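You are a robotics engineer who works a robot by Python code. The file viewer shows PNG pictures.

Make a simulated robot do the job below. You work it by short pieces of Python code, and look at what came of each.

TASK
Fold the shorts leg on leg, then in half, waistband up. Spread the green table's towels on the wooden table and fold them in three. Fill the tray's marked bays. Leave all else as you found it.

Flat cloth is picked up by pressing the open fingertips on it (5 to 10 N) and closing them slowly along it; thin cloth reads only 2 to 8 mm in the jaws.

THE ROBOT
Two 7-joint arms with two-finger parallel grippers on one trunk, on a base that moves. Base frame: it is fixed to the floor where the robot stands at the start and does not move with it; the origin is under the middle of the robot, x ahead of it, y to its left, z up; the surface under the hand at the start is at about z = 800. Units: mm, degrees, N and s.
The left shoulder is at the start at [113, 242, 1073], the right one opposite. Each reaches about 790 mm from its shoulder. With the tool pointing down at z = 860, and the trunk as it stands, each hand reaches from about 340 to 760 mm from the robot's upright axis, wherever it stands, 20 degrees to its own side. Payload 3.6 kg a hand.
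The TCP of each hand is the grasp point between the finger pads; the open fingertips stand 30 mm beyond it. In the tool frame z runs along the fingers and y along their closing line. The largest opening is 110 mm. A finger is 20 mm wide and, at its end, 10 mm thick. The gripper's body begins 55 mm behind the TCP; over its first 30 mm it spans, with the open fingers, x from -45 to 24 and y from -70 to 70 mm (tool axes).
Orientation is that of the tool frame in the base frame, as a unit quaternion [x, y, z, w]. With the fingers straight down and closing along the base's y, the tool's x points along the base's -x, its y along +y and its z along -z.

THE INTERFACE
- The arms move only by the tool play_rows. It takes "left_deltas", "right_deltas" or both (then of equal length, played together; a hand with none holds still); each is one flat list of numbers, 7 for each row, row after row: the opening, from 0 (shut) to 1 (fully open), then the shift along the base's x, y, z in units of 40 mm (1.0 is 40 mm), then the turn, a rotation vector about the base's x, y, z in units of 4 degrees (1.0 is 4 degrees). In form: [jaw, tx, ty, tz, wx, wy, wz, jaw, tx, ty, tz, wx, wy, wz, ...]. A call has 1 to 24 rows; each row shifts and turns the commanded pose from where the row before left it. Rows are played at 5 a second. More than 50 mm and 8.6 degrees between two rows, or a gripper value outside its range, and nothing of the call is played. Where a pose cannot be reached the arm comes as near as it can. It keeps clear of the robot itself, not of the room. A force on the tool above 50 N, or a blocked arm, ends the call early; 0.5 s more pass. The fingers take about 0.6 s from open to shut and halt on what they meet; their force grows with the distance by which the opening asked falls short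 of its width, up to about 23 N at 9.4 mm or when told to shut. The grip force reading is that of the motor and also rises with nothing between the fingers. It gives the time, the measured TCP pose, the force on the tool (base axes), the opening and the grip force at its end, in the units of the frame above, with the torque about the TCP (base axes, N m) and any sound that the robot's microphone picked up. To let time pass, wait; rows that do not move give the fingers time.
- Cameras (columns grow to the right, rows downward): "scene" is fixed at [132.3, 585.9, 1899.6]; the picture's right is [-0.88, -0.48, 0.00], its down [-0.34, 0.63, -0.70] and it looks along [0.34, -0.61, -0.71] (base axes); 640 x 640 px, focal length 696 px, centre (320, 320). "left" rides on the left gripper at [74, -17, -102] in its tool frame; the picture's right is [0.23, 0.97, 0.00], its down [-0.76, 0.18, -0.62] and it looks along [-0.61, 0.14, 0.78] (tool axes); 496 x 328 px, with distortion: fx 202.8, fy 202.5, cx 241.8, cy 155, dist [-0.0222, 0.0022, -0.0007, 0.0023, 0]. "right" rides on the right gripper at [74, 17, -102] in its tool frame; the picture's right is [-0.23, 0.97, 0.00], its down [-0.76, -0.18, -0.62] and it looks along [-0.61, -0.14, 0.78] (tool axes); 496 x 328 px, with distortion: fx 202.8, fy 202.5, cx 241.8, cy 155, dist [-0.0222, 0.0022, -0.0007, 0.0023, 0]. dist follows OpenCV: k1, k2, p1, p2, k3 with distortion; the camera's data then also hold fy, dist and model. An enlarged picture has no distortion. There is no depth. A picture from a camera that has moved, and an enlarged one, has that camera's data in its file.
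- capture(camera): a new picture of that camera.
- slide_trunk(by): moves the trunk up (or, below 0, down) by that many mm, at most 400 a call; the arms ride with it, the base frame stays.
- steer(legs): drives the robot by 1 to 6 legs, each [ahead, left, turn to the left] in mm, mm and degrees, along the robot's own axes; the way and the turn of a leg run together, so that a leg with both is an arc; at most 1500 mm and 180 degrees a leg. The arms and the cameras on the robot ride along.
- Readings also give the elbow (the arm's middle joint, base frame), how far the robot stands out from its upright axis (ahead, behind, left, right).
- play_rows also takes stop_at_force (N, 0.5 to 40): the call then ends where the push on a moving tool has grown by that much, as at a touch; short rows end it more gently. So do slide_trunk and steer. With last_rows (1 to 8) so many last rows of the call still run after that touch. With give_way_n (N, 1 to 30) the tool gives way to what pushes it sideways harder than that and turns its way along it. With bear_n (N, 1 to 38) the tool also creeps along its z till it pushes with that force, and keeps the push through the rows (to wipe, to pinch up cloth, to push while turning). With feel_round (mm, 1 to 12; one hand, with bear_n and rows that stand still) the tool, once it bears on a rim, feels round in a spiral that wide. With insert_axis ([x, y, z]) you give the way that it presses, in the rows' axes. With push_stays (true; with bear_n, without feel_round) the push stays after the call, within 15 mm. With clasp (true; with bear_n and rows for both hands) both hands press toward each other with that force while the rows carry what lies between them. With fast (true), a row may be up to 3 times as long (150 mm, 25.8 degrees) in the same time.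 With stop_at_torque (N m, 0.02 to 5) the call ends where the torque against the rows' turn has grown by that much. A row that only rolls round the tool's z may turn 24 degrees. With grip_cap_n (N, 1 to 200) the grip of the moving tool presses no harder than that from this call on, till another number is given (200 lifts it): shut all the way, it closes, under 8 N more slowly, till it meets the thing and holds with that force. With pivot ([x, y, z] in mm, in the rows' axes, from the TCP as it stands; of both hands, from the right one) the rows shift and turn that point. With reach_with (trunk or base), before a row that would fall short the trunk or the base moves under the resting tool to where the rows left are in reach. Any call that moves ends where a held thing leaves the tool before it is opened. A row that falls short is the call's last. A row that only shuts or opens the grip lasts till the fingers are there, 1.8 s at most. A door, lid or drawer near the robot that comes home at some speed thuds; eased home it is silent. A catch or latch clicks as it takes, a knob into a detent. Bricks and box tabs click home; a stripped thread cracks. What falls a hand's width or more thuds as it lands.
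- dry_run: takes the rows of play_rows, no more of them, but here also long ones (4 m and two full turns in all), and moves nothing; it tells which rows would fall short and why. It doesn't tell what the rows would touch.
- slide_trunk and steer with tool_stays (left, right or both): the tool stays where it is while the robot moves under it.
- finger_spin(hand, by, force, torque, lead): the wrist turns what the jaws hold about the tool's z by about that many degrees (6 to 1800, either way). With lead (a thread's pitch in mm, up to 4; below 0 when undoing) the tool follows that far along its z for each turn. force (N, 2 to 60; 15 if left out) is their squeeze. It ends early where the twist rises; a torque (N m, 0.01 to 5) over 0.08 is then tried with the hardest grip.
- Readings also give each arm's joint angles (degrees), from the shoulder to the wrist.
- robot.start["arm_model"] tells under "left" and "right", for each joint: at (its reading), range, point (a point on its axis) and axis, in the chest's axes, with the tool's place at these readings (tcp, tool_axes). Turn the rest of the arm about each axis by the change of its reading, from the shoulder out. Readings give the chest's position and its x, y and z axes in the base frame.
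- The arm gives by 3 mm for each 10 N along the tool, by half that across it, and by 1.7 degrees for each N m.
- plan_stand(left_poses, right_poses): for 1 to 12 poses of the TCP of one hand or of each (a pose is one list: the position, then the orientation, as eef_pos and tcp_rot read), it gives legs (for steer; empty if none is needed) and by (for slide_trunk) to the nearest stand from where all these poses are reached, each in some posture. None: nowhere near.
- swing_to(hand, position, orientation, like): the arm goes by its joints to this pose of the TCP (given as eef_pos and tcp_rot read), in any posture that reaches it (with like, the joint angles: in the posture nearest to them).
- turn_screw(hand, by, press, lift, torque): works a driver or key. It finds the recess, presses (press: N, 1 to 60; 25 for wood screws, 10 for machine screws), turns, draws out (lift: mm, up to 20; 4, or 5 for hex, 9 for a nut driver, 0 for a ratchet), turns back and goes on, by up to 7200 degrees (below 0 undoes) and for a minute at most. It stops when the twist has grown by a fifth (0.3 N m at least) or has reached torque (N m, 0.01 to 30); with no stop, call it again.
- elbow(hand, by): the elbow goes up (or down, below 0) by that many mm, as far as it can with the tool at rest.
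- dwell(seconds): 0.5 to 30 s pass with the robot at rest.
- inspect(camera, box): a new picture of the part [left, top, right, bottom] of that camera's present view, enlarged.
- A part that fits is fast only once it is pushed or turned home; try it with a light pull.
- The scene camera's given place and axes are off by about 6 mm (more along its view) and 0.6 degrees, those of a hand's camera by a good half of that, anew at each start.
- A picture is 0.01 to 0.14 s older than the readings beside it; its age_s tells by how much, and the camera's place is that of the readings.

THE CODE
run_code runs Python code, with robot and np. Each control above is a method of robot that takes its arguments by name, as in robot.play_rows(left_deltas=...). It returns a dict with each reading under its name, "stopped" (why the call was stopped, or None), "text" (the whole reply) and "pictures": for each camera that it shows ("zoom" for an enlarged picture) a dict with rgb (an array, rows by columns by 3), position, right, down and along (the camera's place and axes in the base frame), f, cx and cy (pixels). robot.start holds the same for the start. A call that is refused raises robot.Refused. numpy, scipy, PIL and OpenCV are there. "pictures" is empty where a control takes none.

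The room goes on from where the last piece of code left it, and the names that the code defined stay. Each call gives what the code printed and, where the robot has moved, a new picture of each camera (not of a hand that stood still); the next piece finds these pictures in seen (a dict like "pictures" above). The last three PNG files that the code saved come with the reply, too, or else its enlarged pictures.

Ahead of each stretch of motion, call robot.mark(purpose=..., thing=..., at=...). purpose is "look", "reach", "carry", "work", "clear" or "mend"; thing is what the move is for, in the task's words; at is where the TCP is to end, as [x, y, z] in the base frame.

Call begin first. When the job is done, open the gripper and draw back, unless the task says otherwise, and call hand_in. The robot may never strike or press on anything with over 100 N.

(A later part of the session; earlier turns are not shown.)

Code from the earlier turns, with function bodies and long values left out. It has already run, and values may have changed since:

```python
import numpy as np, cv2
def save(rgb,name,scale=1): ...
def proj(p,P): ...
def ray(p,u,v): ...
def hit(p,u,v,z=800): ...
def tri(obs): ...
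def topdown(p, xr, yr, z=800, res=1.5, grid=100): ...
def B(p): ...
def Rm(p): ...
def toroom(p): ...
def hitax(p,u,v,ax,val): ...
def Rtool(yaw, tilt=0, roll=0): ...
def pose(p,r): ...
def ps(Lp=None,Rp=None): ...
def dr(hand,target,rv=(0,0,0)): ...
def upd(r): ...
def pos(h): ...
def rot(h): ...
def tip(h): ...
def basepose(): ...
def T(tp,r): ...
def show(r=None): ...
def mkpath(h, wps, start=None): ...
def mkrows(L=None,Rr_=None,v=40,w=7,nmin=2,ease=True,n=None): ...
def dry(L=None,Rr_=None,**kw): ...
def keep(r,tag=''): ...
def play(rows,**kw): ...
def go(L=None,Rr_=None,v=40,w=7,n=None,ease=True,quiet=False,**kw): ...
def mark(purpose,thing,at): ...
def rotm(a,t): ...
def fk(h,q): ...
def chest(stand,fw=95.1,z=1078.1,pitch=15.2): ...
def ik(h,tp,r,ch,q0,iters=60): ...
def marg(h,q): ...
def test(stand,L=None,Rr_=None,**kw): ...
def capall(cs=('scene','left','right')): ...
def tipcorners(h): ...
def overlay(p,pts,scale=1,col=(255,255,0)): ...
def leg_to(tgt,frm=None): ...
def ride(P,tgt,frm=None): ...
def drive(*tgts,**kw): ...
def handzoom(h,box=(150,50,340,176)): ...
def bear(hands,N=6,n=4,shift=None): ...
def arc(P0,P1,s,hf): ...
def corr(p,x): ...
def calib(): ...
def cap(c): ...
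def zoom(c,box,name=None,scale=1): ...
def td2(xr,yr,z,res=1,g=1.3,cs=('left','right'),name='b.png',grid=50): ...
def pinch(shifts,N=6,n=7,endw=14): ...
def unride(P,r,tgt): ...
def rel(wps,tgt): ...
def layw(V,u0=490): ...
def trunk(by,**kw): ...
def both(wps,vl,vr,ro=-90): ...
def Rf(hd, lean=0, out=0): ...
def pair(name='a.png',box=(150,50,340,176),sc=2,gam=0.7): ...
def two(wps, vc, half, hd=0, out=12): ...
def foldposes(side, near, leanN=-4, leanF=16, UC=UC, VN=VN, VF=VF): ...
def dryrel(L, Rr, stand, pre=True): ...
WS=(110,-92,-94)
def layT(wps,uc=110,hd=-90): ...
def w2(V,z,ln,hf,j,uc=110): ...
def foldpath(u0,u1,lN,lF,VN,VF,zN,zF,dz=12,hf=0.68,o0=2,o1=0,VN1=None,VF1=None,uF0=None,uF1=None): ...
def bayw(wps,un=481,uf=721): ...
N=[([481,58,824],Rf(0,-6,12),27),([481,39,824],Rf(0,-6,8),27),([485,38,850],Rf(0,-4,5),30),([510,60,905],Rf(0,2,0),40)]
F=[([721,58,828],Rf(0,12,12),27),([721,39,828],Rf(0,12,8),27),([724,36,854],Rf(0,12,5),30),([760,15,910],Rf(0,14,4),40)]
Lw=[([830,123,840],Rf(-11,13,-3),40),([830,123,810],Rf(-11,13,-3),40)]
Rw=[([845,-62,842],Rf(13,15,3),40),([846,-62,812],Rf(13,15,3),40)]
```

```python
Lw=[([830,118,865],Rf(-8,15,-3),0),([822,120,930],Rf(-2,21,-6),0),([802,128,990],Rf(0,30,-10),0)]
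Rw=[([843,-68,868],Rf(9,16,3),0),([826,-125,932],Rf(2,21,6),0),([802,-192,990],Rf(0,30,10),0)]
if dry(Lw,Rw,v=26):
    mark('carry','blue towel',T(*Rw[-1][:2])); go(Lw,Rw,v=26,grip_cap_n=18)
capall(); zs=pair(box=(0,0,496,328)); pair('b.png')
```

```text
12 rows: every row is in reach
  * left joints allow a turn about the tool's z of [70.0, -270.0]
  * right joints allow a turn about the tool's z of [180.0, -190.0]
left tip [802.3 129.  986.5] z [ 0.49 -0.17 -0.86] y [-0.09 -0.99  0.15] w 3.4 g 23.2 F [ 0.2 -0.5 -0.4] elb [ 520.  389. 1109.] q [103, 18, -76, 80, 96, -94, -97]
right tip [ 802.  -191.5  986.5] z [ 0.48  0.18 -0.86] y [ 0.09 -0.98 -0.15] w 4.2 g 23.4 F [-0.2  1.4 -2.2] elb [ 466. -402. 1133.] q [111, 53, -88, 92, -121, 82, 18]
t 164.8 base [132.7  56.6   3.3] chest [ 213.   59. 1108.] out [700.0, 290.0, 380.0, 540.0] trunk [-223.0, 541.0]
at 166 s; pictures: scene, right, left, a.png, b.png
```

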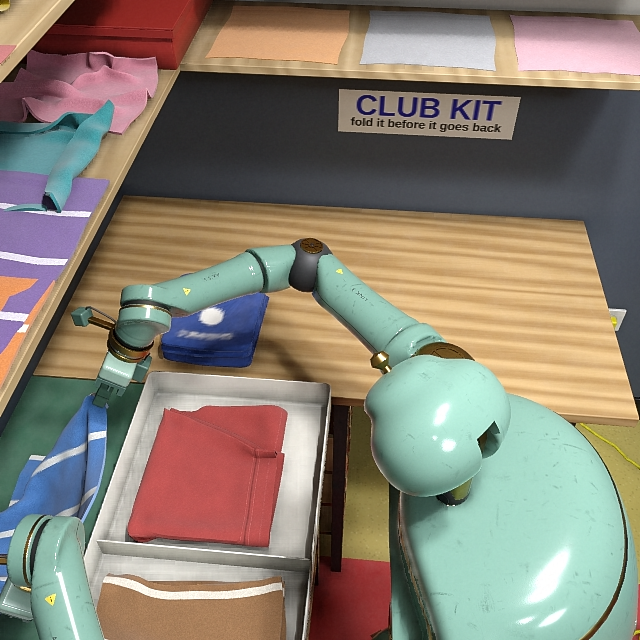

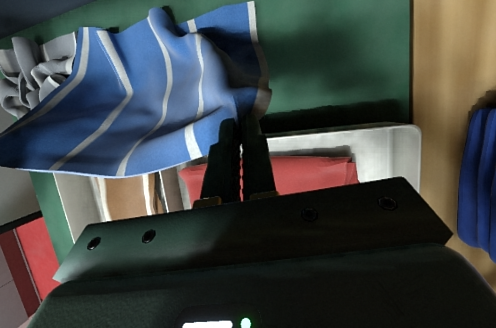

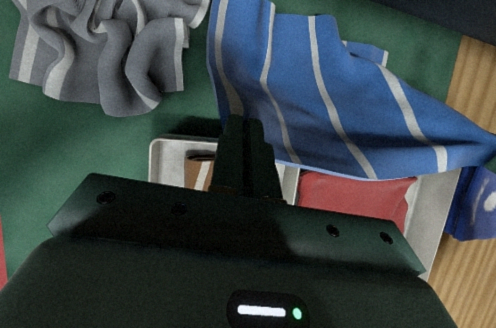

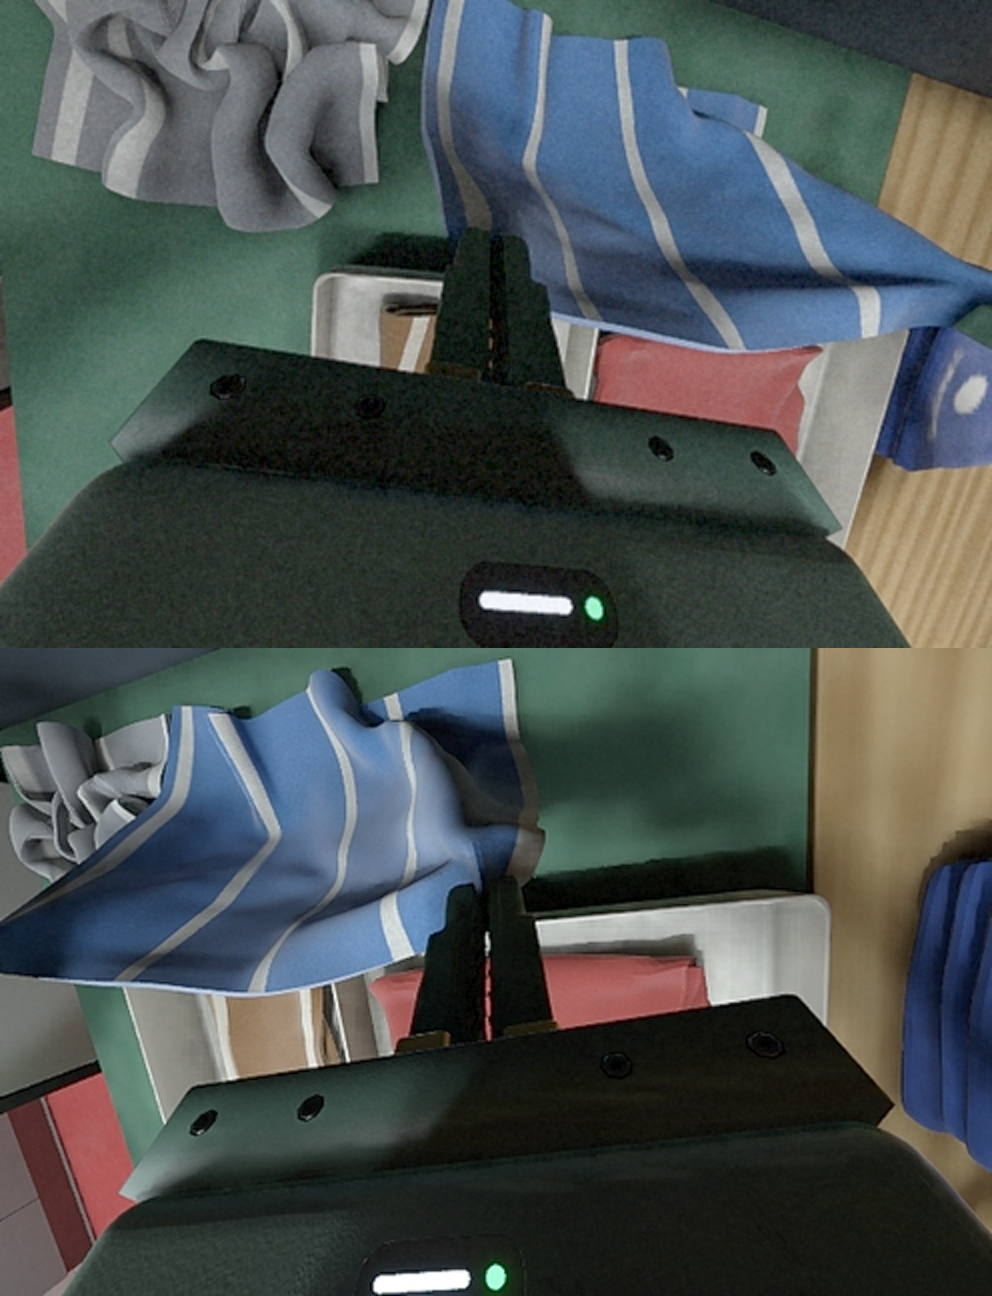

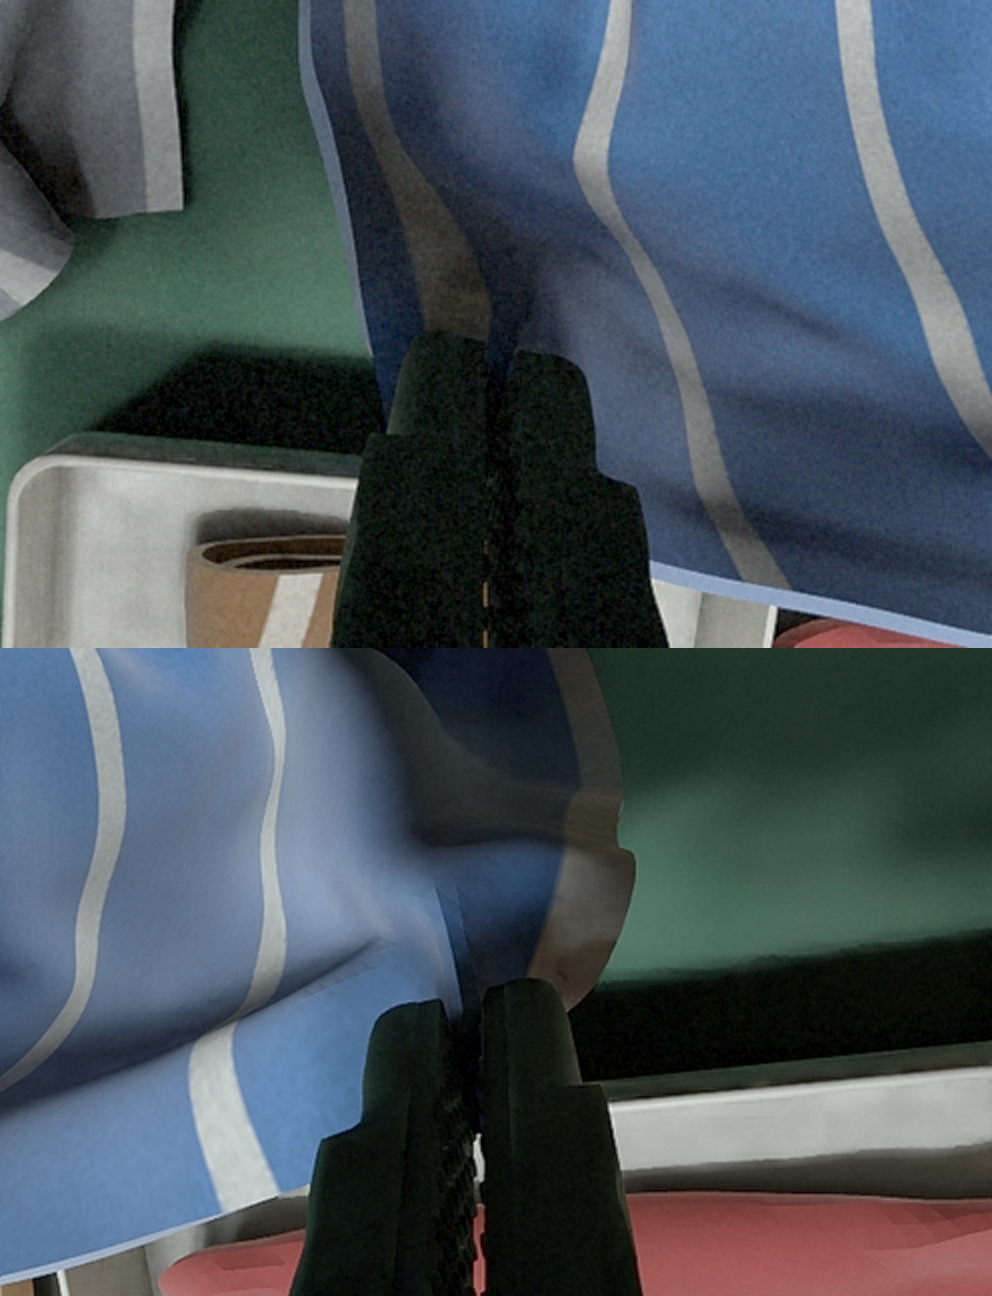

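```python
pts=[]
for a,b in[((592,320),(124,979)),((737,347),(260,990)),((872,337),(403,955))]:
    X=tri([(zs[0],a[0]/2,a[1]/2),(zs[1],b[0]/2,(b[1]-648)/2)]); print(X); pts.append(X[0])
pts=[tip('left')]+pts+[tip('right')]; seg=np.linalg.norm(np.diff(pts,axis=0),axis=1); print(seg,seg.sum())
```

```text
(array([772.15464493,  63.67772758, 963.62938754]), [array([ 0.1, -1.1]), array([0.1, 0.9])])
(array([759.86844951, -39.11136293, 958.9879901 ]), [array([-0. , -0.7]), array([0. , 0.7])])
(array([ 774.16183888, -139.35005727,  965.91450852]), [array([ 0.1, -2. ]), array([0.2, 2.6])])
[ 75.48557322 103.62475716 101.48927766  62.59295856] 343.19256658946813
at 166 s; pictures: none, as the robot has not moved
```

```python
Lw,Rw=two([(757,1070,42,165,-25),(718,1150,50,167,-5),(690,1190,52,167,15)],0,167)
if dry(Lw,Rw,v=28):
    mark('carry','blue towel',T(*Rw[-1][:2])); go(Lw,Rw,v=28)
    capall(); zs=pair(box=(0,0,496,328)); zsn=zoom('scene',[0,290,350,640],'c.png')
    print(ride(tip('left'),WS),ride(tip('right'),WS))
```

```text
11 rows: every row is in reach
  * left joints allow a turn about the tool's z of [90.0, -260.0]
  * right joints allow a turn about the tool's z of [170.0, -210.0]
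left tip [ 690.5  181.7 1189.6] z [ 0.77 -0.21 -0.6 ] y [-0.16 -0.98  0.13] w 3.4 g 23.2 F [ 0.5 -0.3 -0.7] elb [ 456.  482. 1201.] q [121, 37, -69, 114, 104, -104, -80]
right tip [ 690.7 -151.9 1189.1] z [ 0.77  0.2  -0.6 ] y [ 0.16 -0.98 -0.13] w 4.2 g 22.4 F [ 0.8  0.9 -2.9] elb [ 411. -432. 1193.] q [129, 61, -76, 120, -129, 96, 30]
t 168.2 base [132.7  56.6   3.3] chest [ 212.   59. 1113.] out [580.0, 290.0, 480.0, 570.0] trunk [-223.0, 541.0]
[ 163.21314222 -661.12888521 1189.59267465] [-167.73698653 -619.01692192 1189.09963727]
at 170 s; pictures: scene, right, left, a.png, c.png
```

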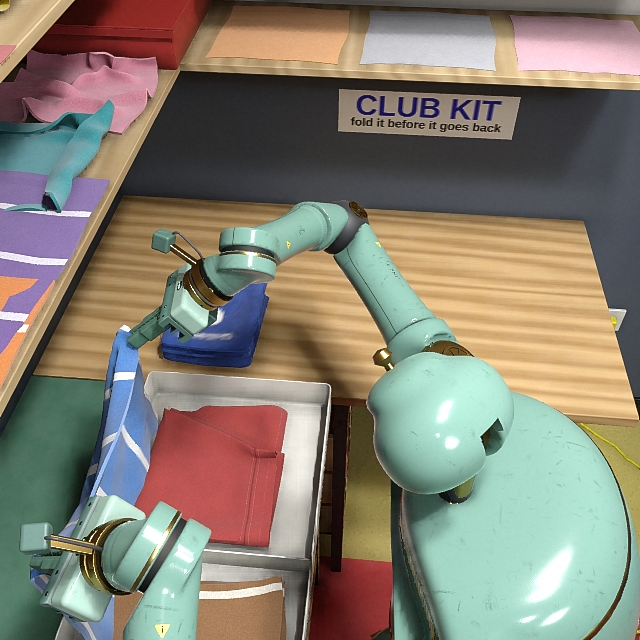

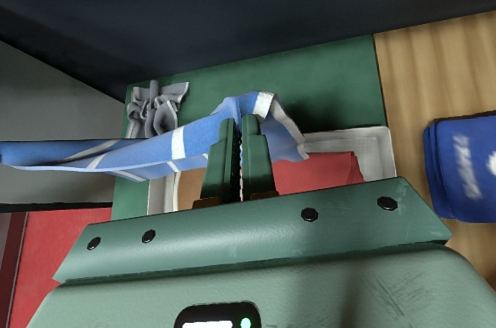

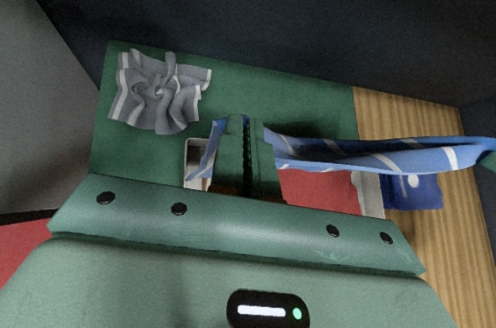

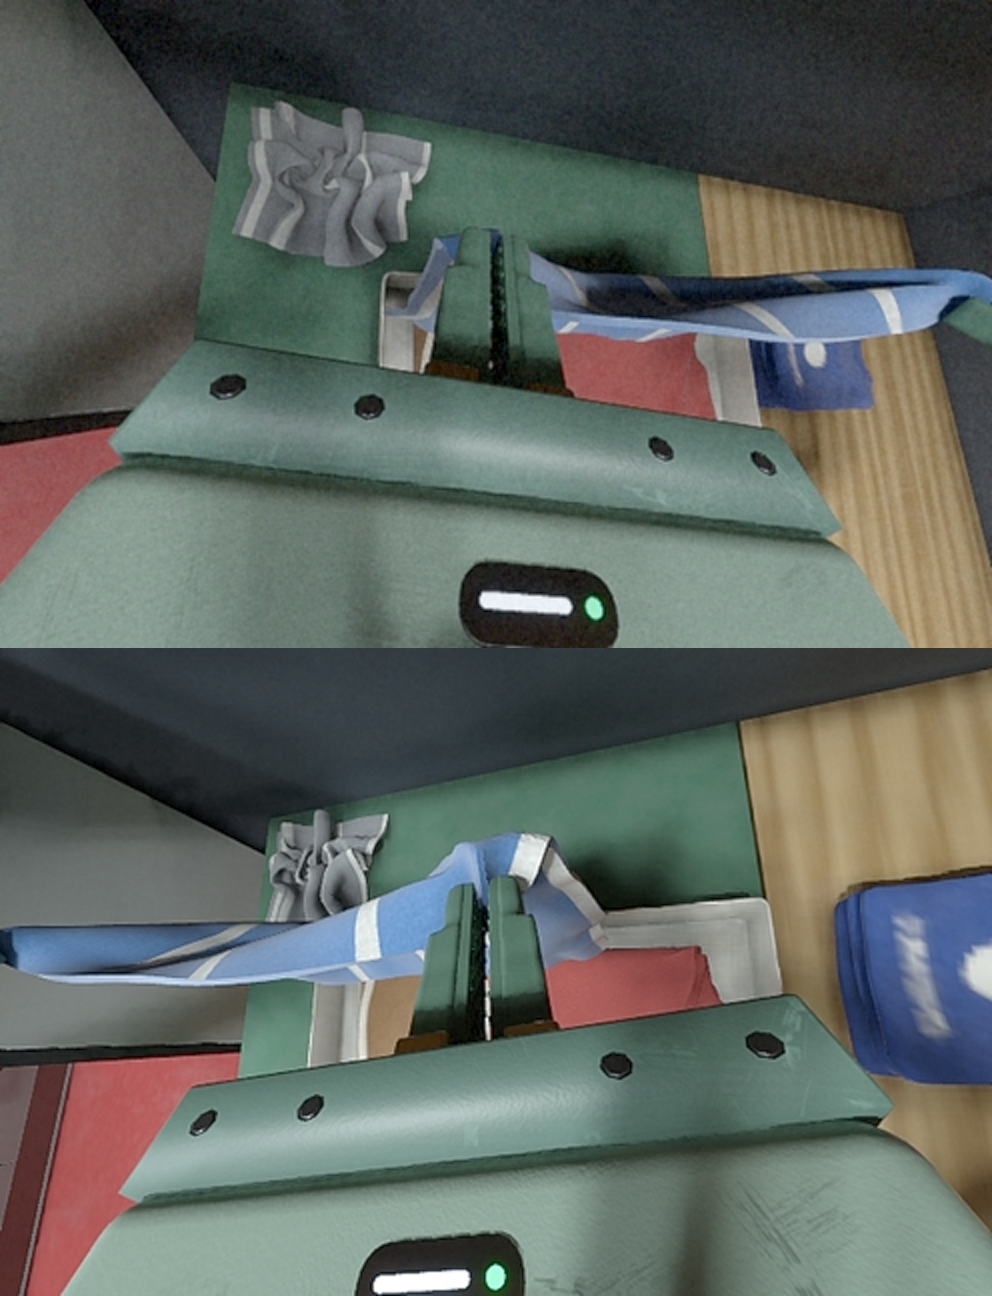

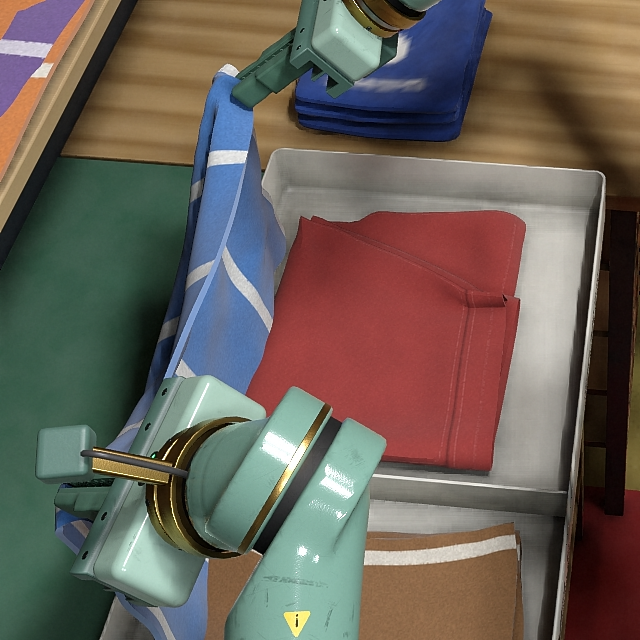

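```python
mark('carry','blue towel',ride(pos('right'),WS))
drive((115,-18,-45),WS)
capall(); zs=pair(box=(0,0,496,328)); zsn=zoom('scene',[380,100,640,360],'c.png')
```

```text
left tip [ 157.1 -662.9 1189.8] z [-0.32 -0.74 -0.6 ] y [-0.95  0.3   0.13] w 3.0 g 22.6 F [ 0.3 -0.3 -1.1] elb [ 487. -473. 1201.] q [121, 37, -69, 114, 103, -104, -80]
right tip [-173.  -617.5 1189.4] z [ 0.1  -0.79 -0.6 ] y [-0.99 -0.03 -0.13] w 4.2 g 23.7 F [ 1.3 -0.6 -2.7] elb [-414. -302. 1193.] q [129, 61, -76, 120, -129, 96, 30]
t 174.5 base [104.  -92.1 -94.5] chest [ 101. -172. 1113.] out [580.0, 290.0, 480.0, 570.0] trunk [-226.0, 537.0]
at 176 s; pictures: scene, right, left, a.png, c.png
```

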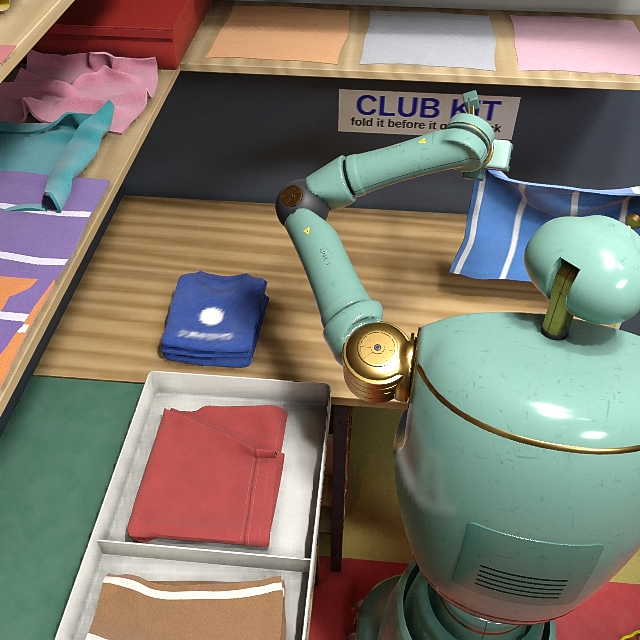

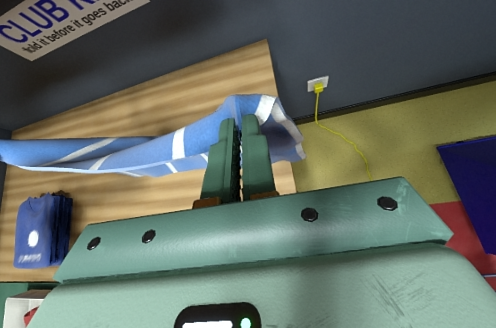

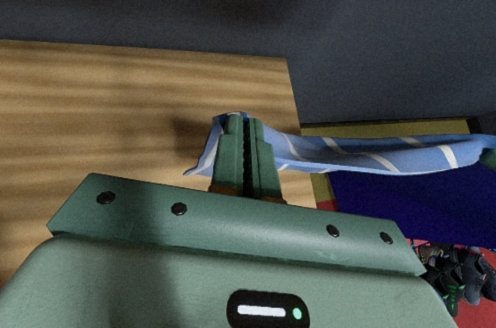

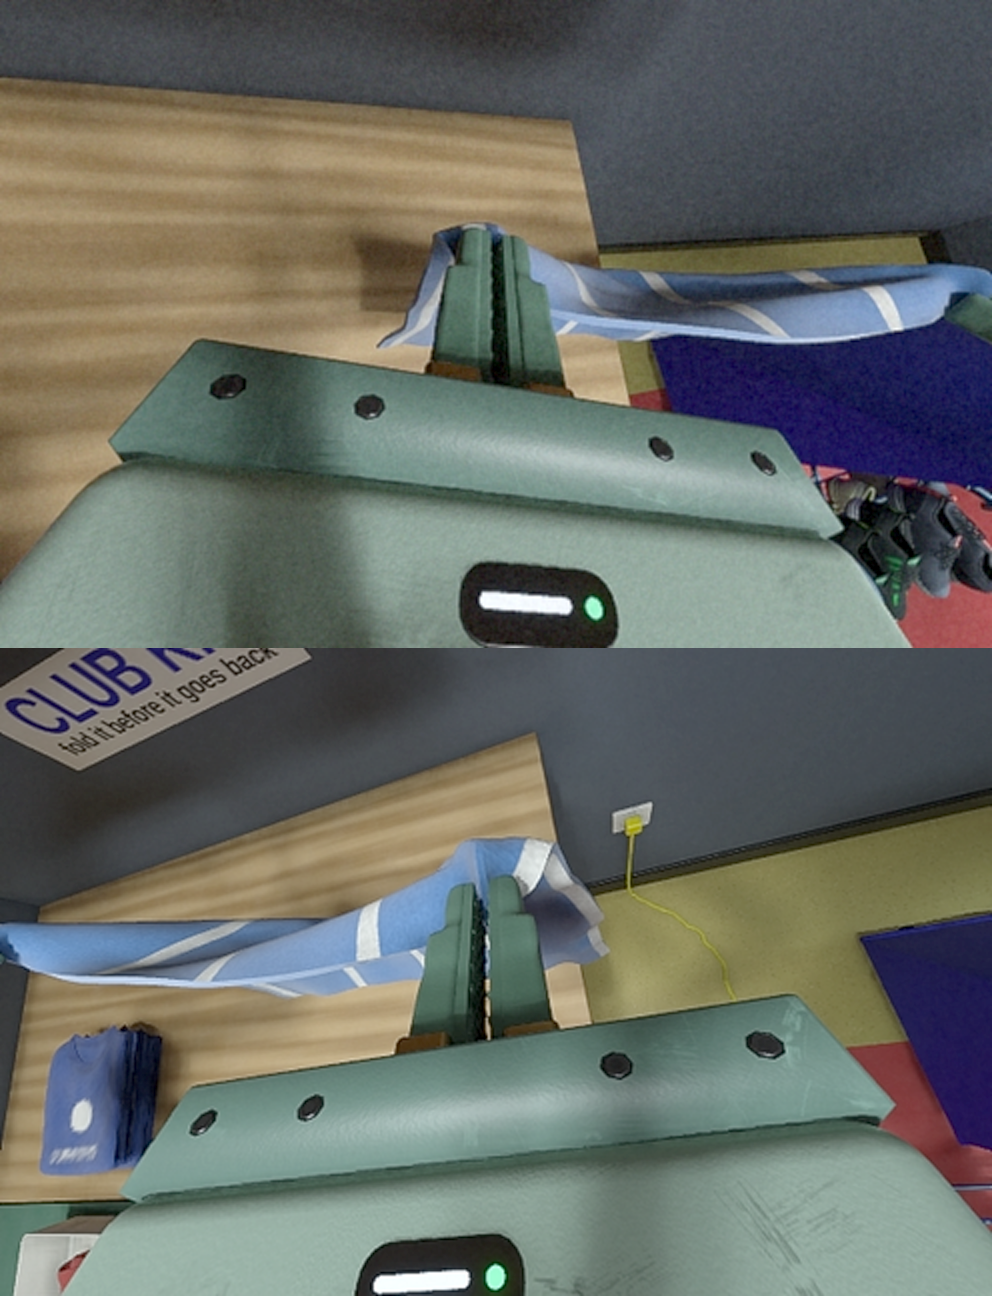

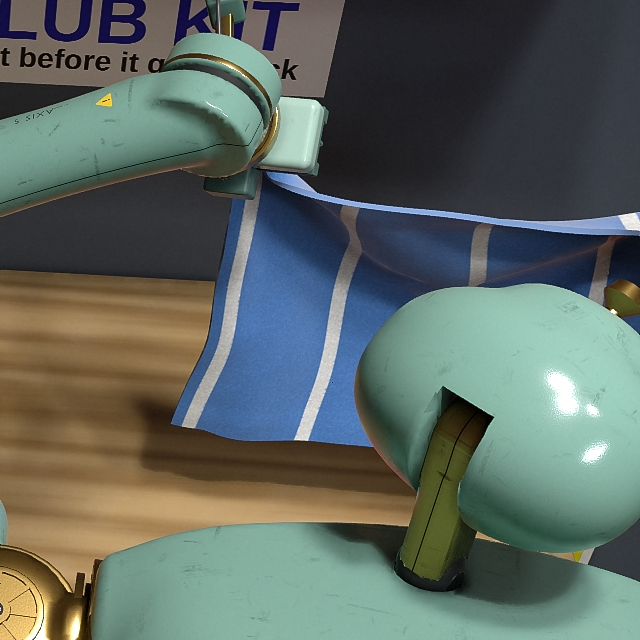

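```python
print(tri([(zs[0],380/2,347/2),(zsn,172,424)]))
UC=106
W=[(-712,1128,46,168,10),(-752,1086,42,169,9),(-735,1053,38,169,8),(-675,1018,32,169,6),(-590,950,18,169,3),(-510,880,4,169,0),(-470,842,-6,169,0)]
Lw,Rw=layT(W,uc=UC)
Lw[0][0][0]-=22;Rw[0][0][0]-=22
if dry(Lw,Rw,v=26):
    mark('work','blue towel',T(*Rw[-1][:2])); go(Lw,Rw,v=26)
    capall(); zs=pair(box=(0,0,496,328)); zsn=zoom('scene',[380,200,580,400],'c.png')
```

```text
(array([ 190.3727176, -655.7767065,  920.6346084]), [array([-1.1,  0. ]), array([2.5, 0.2])])
25 rows: every row is in reach
  * left joints allow a turn about the tool's z of [140.0, -250.0]
  * right joints allow a turn about the tool's z of [150.0, -230.0]
left tip [ 274.8 -469.5  842.4] z [ 0.    0.1  -0.99] y [-1.  0. -0.] w 3.0 g 22.5 F [-1.  -0.8 -0.3] elb [ 557. -435. 1080.] q [95, 54, -92, 133, 121, -107, -62]
right tip [ -64.4 -470.1  842.1] z [-0.    0.1  -0.99] y [-1.  0.  0.] w 4.2 g 23.4 F [0.9 0.2 0.5] elb [-340. -412. 1091.] q [99, 40, -96, 124, -123, 104, 47]
t 182.6 base [104.1 -92.  -94.5] chest [ 101. -172. 1113.] out [500.0, 290.0, 540.0, 480.0] trunk [-226.0, 537.0]
at 183 s; pictures: scene, right, left, a.png, c.png
```

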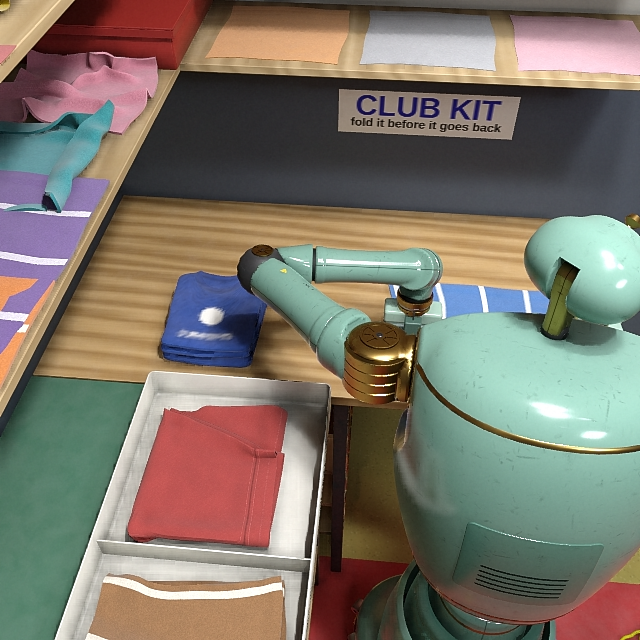

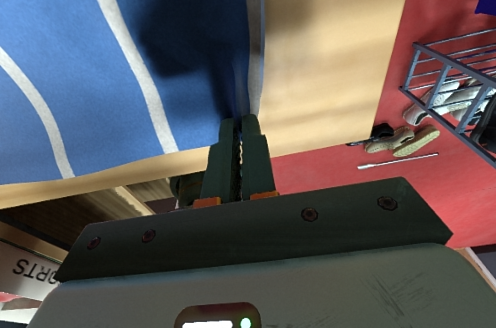

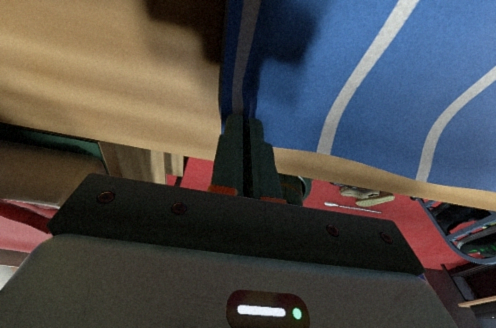

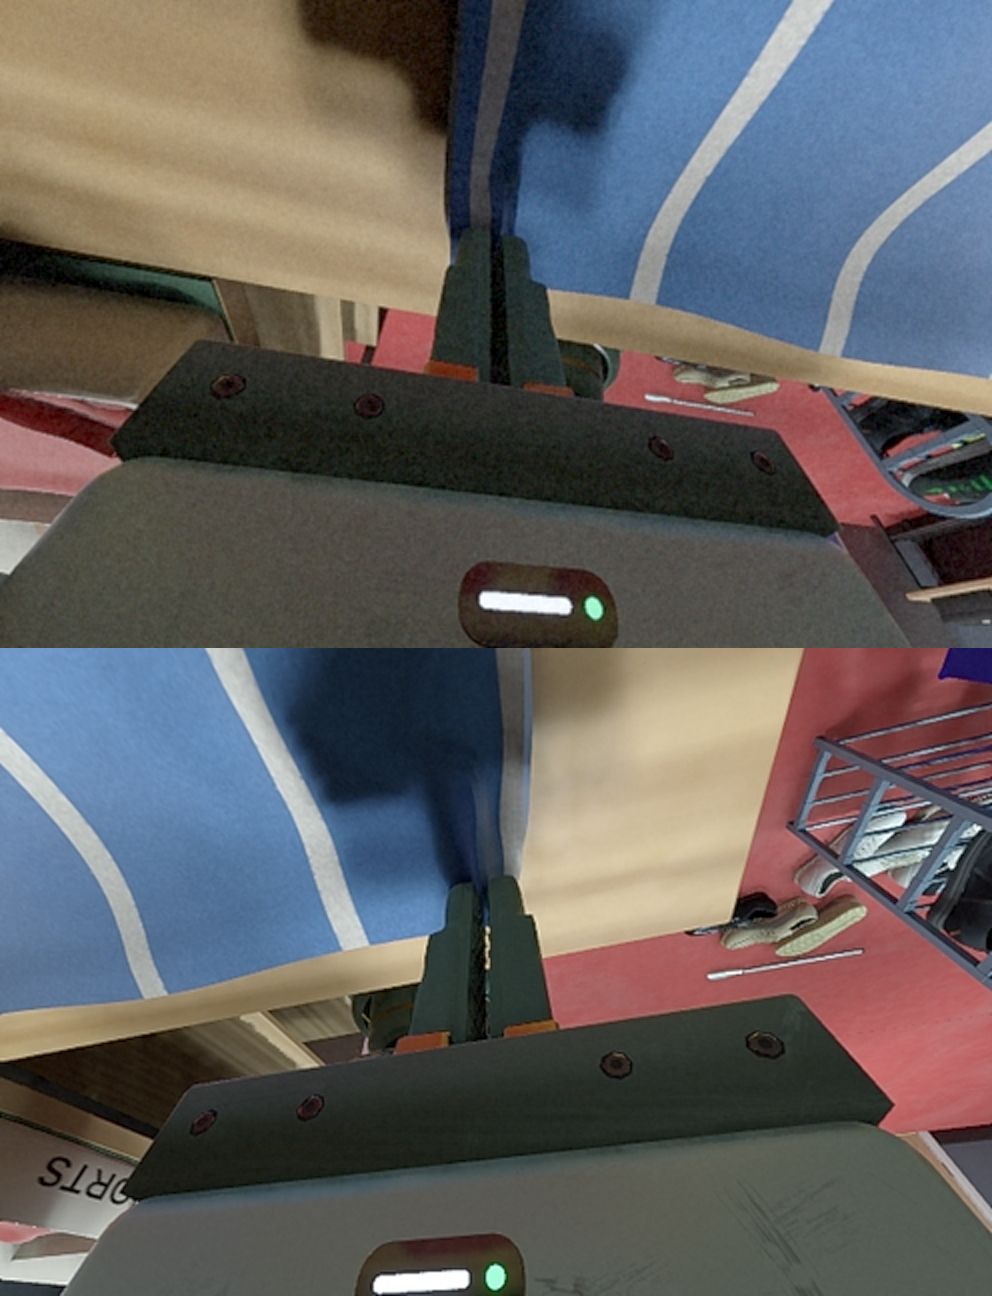

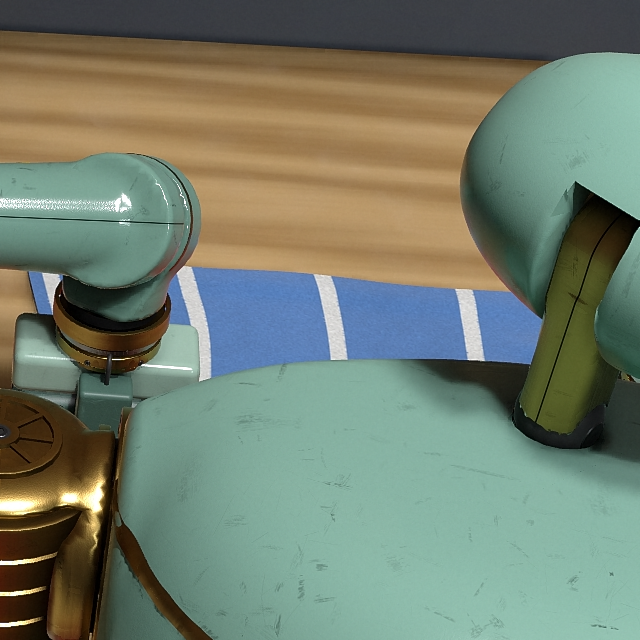

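```python
a=[w2(-464,817,-6,169.5,0,UC)]
mark('work','blue towel',T(*a[-1][1][:2])); go([x[0] for x in a],[x[1] for x in a],v=15,quiet=True)
a=[w2(-464,817,-6,188,42,UC),w2(-474,850,0,192,42,UC),w2(-510,900,14,184,38,UC)]
mark('clear','blue towel',T(*a[-1][1][:2])); go([x[0] for x in a],[x[1] for x in a],v=18,w=5)
capall(); td2((-200,420),(-820,-360),807,res=0.8,g=1.2)
zsn=zoom('scene',[380,200,580,400])
for uv in[(28,272),(188,266),(323,274),(464,289)]: print(hit(zsn,*uv,806).round())
```

```text
* left joints allow a turn about the tool's z of [120.0, -230.0]
  * right joints allow a turn about the tool's z of [140.0, -240.0]
left tip [ 289.6 -510.3  899.8] z [-0.   -0.24 -0.97] y [-1. -0.  0.] w 37.4 g 0.1 F [-0.2 -0.2 -0.6] elb [ 577. -416. 1106.] q [102, 59, -87, 142, 112, -110, -57]
right tip [ -77.5 -510.5  900.7] z [-0.   -0.24 -0.97] y [-1.  0. -0.] w 39.0 g 0.1 F [ 0.4  0.1 -0.5] elb [-360. -394. 1126.] q [107, 45, -94, 133, -135, 104, 52]
t 185.8 base [104.1 -92.  -94.5] chest [ 101. -172. 1113.] out [490.0, 290.0, 560.0, 500.0] trunk [-226.0, 537.0]
[ 318. -730.  806.]
[ 201. -749.  806.]
[ 103. -750.  806.]
[   2. -744.  806.]
at 186 s; pictures: scene, right, left, b.png
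```

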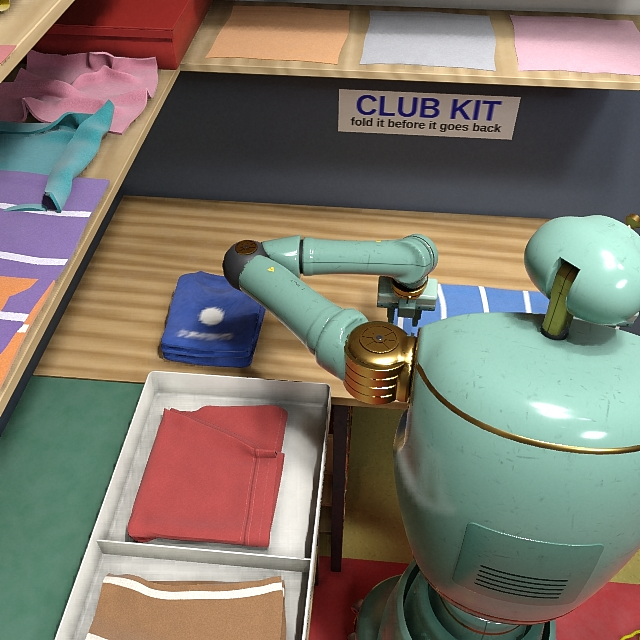

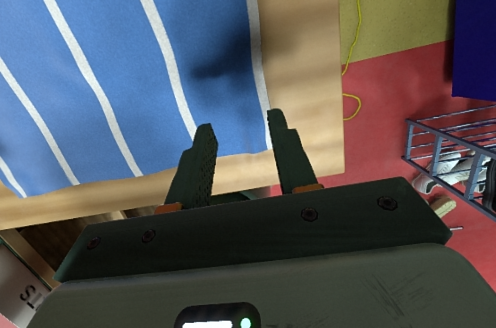

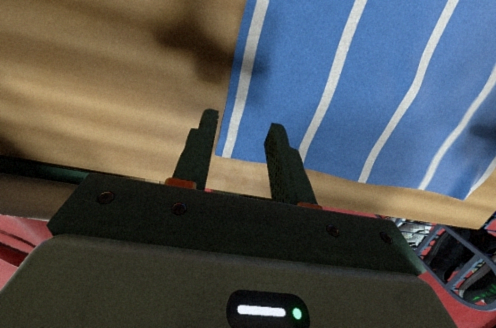

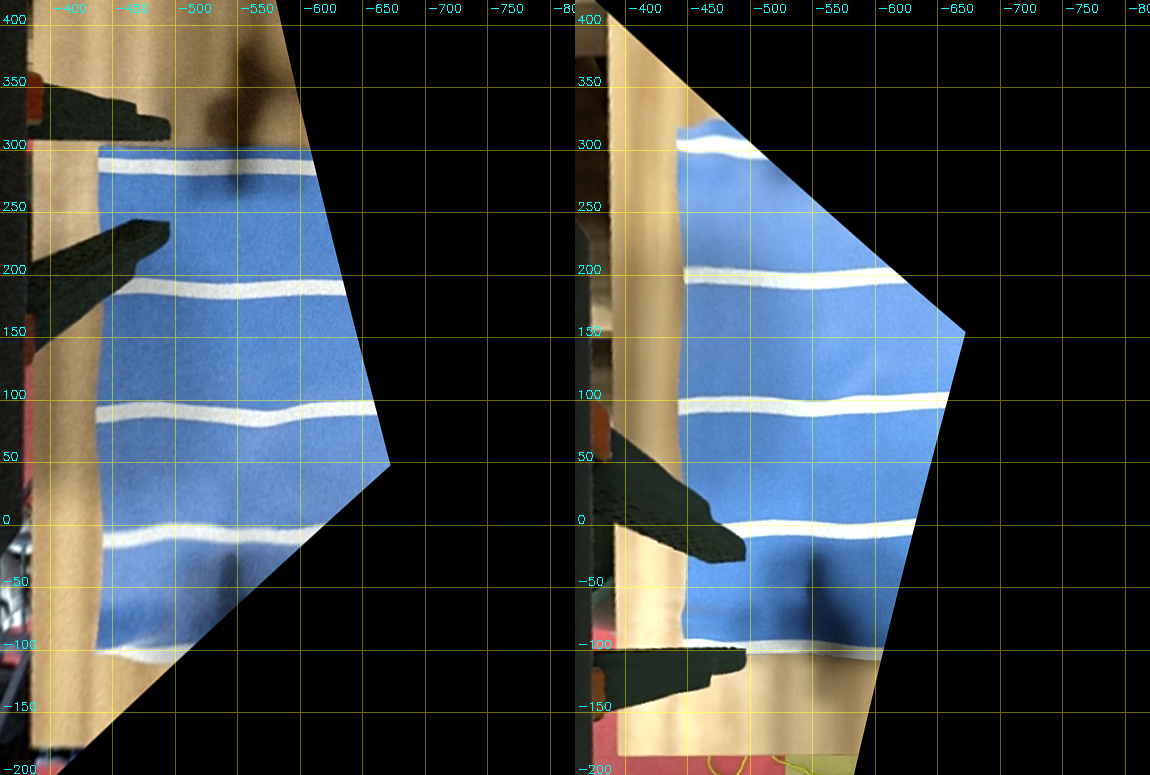

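```python
Lw=[([110,-490,905],Rf(-90,4,0),36),([-82,-465,845],Rf(-90,-3,1),36)]
Rw=[([-100,-640,912],Rf(-90,14,0),36),([-88,-716,858],Rf(-90,14,1),36)]
if dry(Lw,Rw,v=40):
    mark('reach','blue towel',T(*Rw[-1][:2])); go(Lw,Rw,v=40)
    capall(); zs=pair(box=(100,0,400,196)); td2((-200,150),(-820,-380),806,res=0.6,g=1.2)
```

```text
12 rows: every row is in reach
  * left joints allow a turn about the tool's z of [150.0, -240.0]
  * right joints allow a turn about the tool's z of [170.0, -200.0]
left tip [ -82.4 -464.8  845.2] z [ 0.02  0.05 -1.  ] y [-1.   -0.   -0.02] w 37.4 g 0.1 F [-0.2 -0.2 -0.3] elb [ 204. -491. 1083.] q [98, -16, -94, 78, 122, -106, -48]
right tip [ -88.8 -715.6  857.1] z [ 0.02 -0.25 -0.97] y [-1.   -0.   -0.02] w 36.2 g 0.1 F [-0.2 -0.  -0.5] elb [-287. -448. 1095.] q [100, 28, -93, 81, -128, 90, 23]
t 188.9 base [104.1 -92.  -94.5] chest [ 101. -172. 1113.] out [700.0, 290.0, 310.0, 430.0] trunk [-226.0, 537.0]
at 189 s; pictures: scene, right, left, a.png, b.png
```

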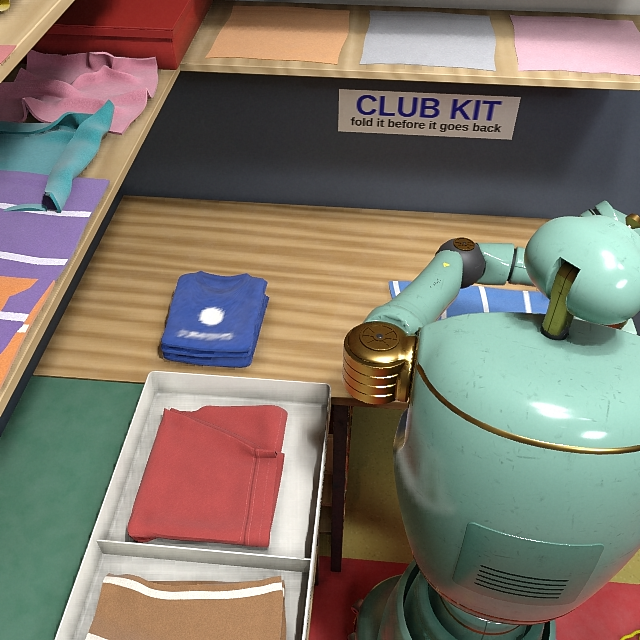

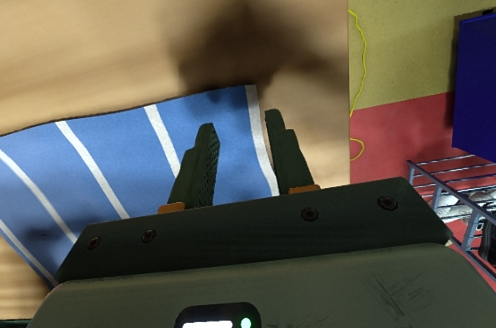

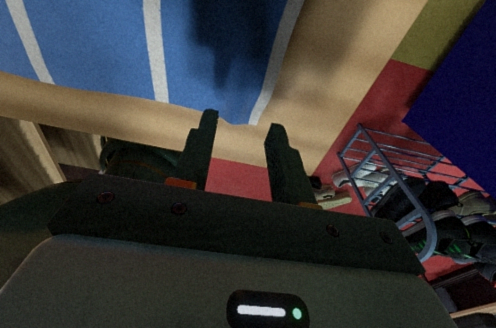

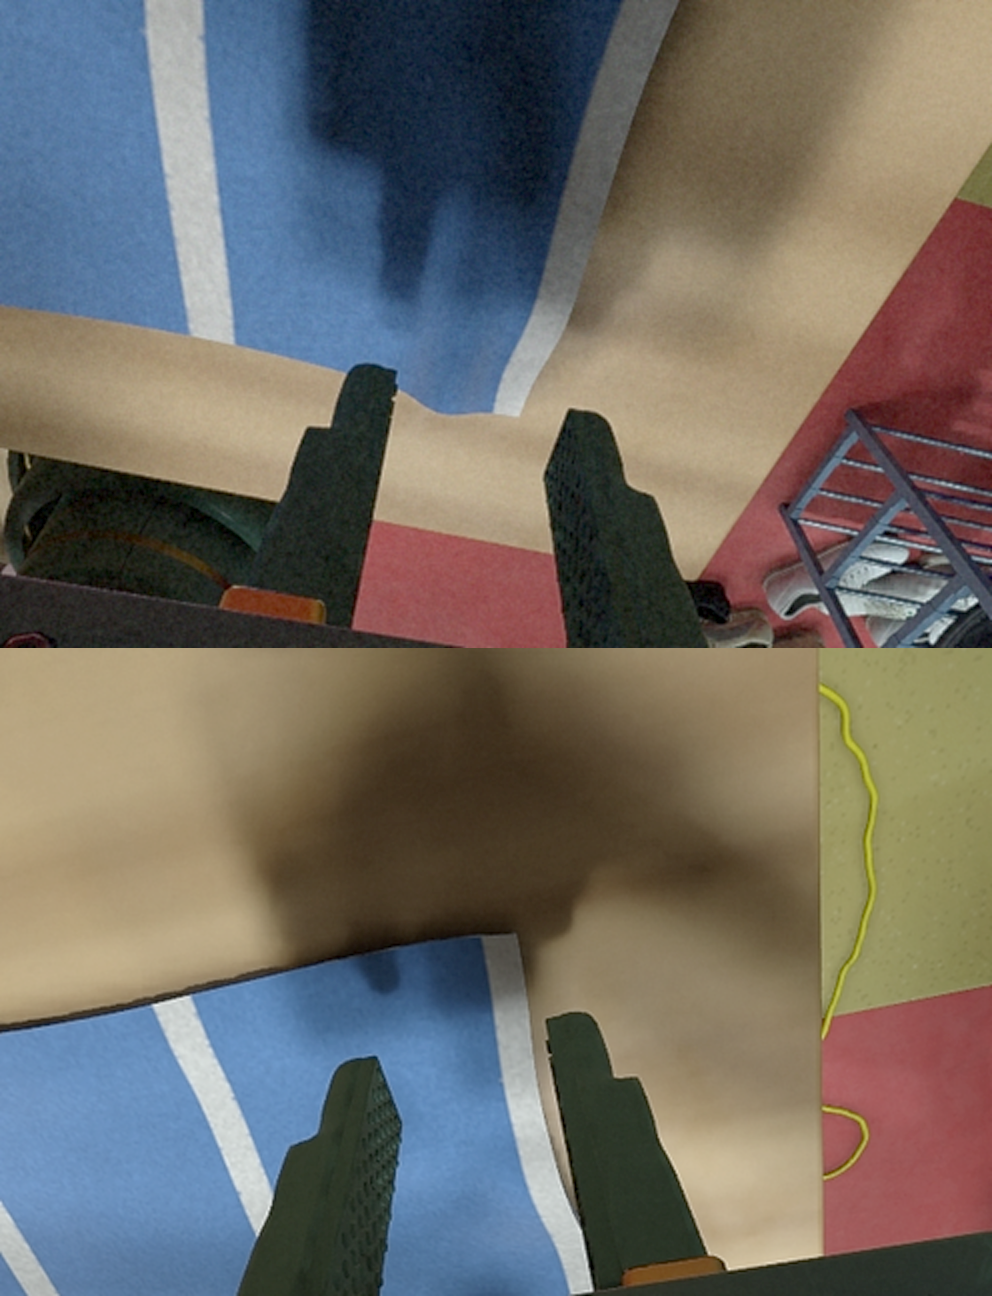

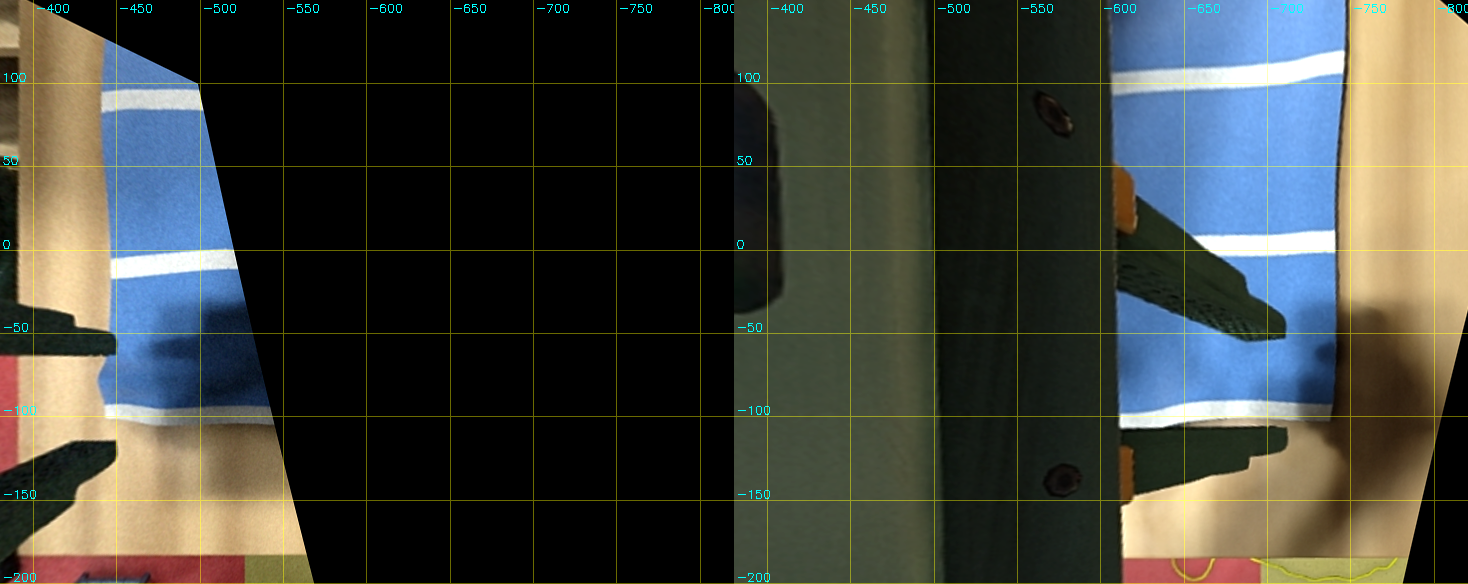

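```python
Lw=[([-88,-465,822],Rf(-90,-3,2),36),([-88,-465,807],None,36)];Rw=[([-86,-717,828],Rf(-90,14,1.5),36),([-86,-717,812],None,36)]
mark('reach','blue towel',T(Rw[-1][0],rot('right'))); go(Lw,Rw,v=22,quiet=True)
r=bear(['left','right'],6,4); show(r)
mark('work','blue towel',pos('right')+[14,0,0])
r=pinch({'left':[14,0,0],'right':[14,0,0]},N=6,n=5,endw=14); show(r)
zs=pair(box=(150,50,340,176))
```

```text
* left_mean force [0.12, -0.3, 2.64]
  * right_mean force [-0.34, 0.74, 3.24]
  * left joints allow a turn about the tool's z of [130.0, -230.0]
  * right joints allow a turn about the tool's z of [160.0, -200.0]
left tip [ -87.6 -464.6  803.8] z [ 0.03  0.06 -1.  ] y [-1.    0.   -0.03] w 36.6 g 0.2 F [0.2 0.1 5.4] elb [ 192. -482. 1056.] q [93, -18, -96, 73, 118, -104, -51]
right tip [ -85.5 -717.9  810.7] z [ 0.03 -0.24 -0.97] y [-1.   -0.01 -0.03] w 36.2 g 0.1 F [-0.2  1.1  5.2] elb [-279. -449. 1068.] q [95, 26, -93, 77, -129, 85, 24]
t 191.7 base [104.1 -92.  -94.5] chest [ 101. -171. 1113.] out [700.0, 290.0, 310.0, 420.0] trunk [-226.0, 537.0]
  * left joints allow a turn about the tool's z of [130.0, -240.0]
  * right joints allow a turn about the tool's z of [160.0, -200.0]
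left tip [ -74.8 -464.1  804.3] z [ 0.03  0.06 -1.  ] y [-1.    0.   -0.03] w 6.2 g 11.1 F [-1.7 -0.8  5.6] elb [ 207. -489. 1057.] q [93, -15, -96, 77, 117, -103, -50]
right tip [ -72.5 -718.7  810.7] z [ 0.03 -0.24 -0.97] y [-1.   -0.   -0.03] w 4.8 g 13.3 F [-1.9  0.2  5.5] elb [-271. -453. 1067.] q [95, 25, -93, 77, -130, 85, 26]
t 193.1 base [104.1 -92.  -94.5] chest [ 101. -171. 1113.] out [700.0, 290.0, 310.0, 410.0] trunk [-226.0, 537.0]
at 193 s; pictures: scene, right, left, a.png
```

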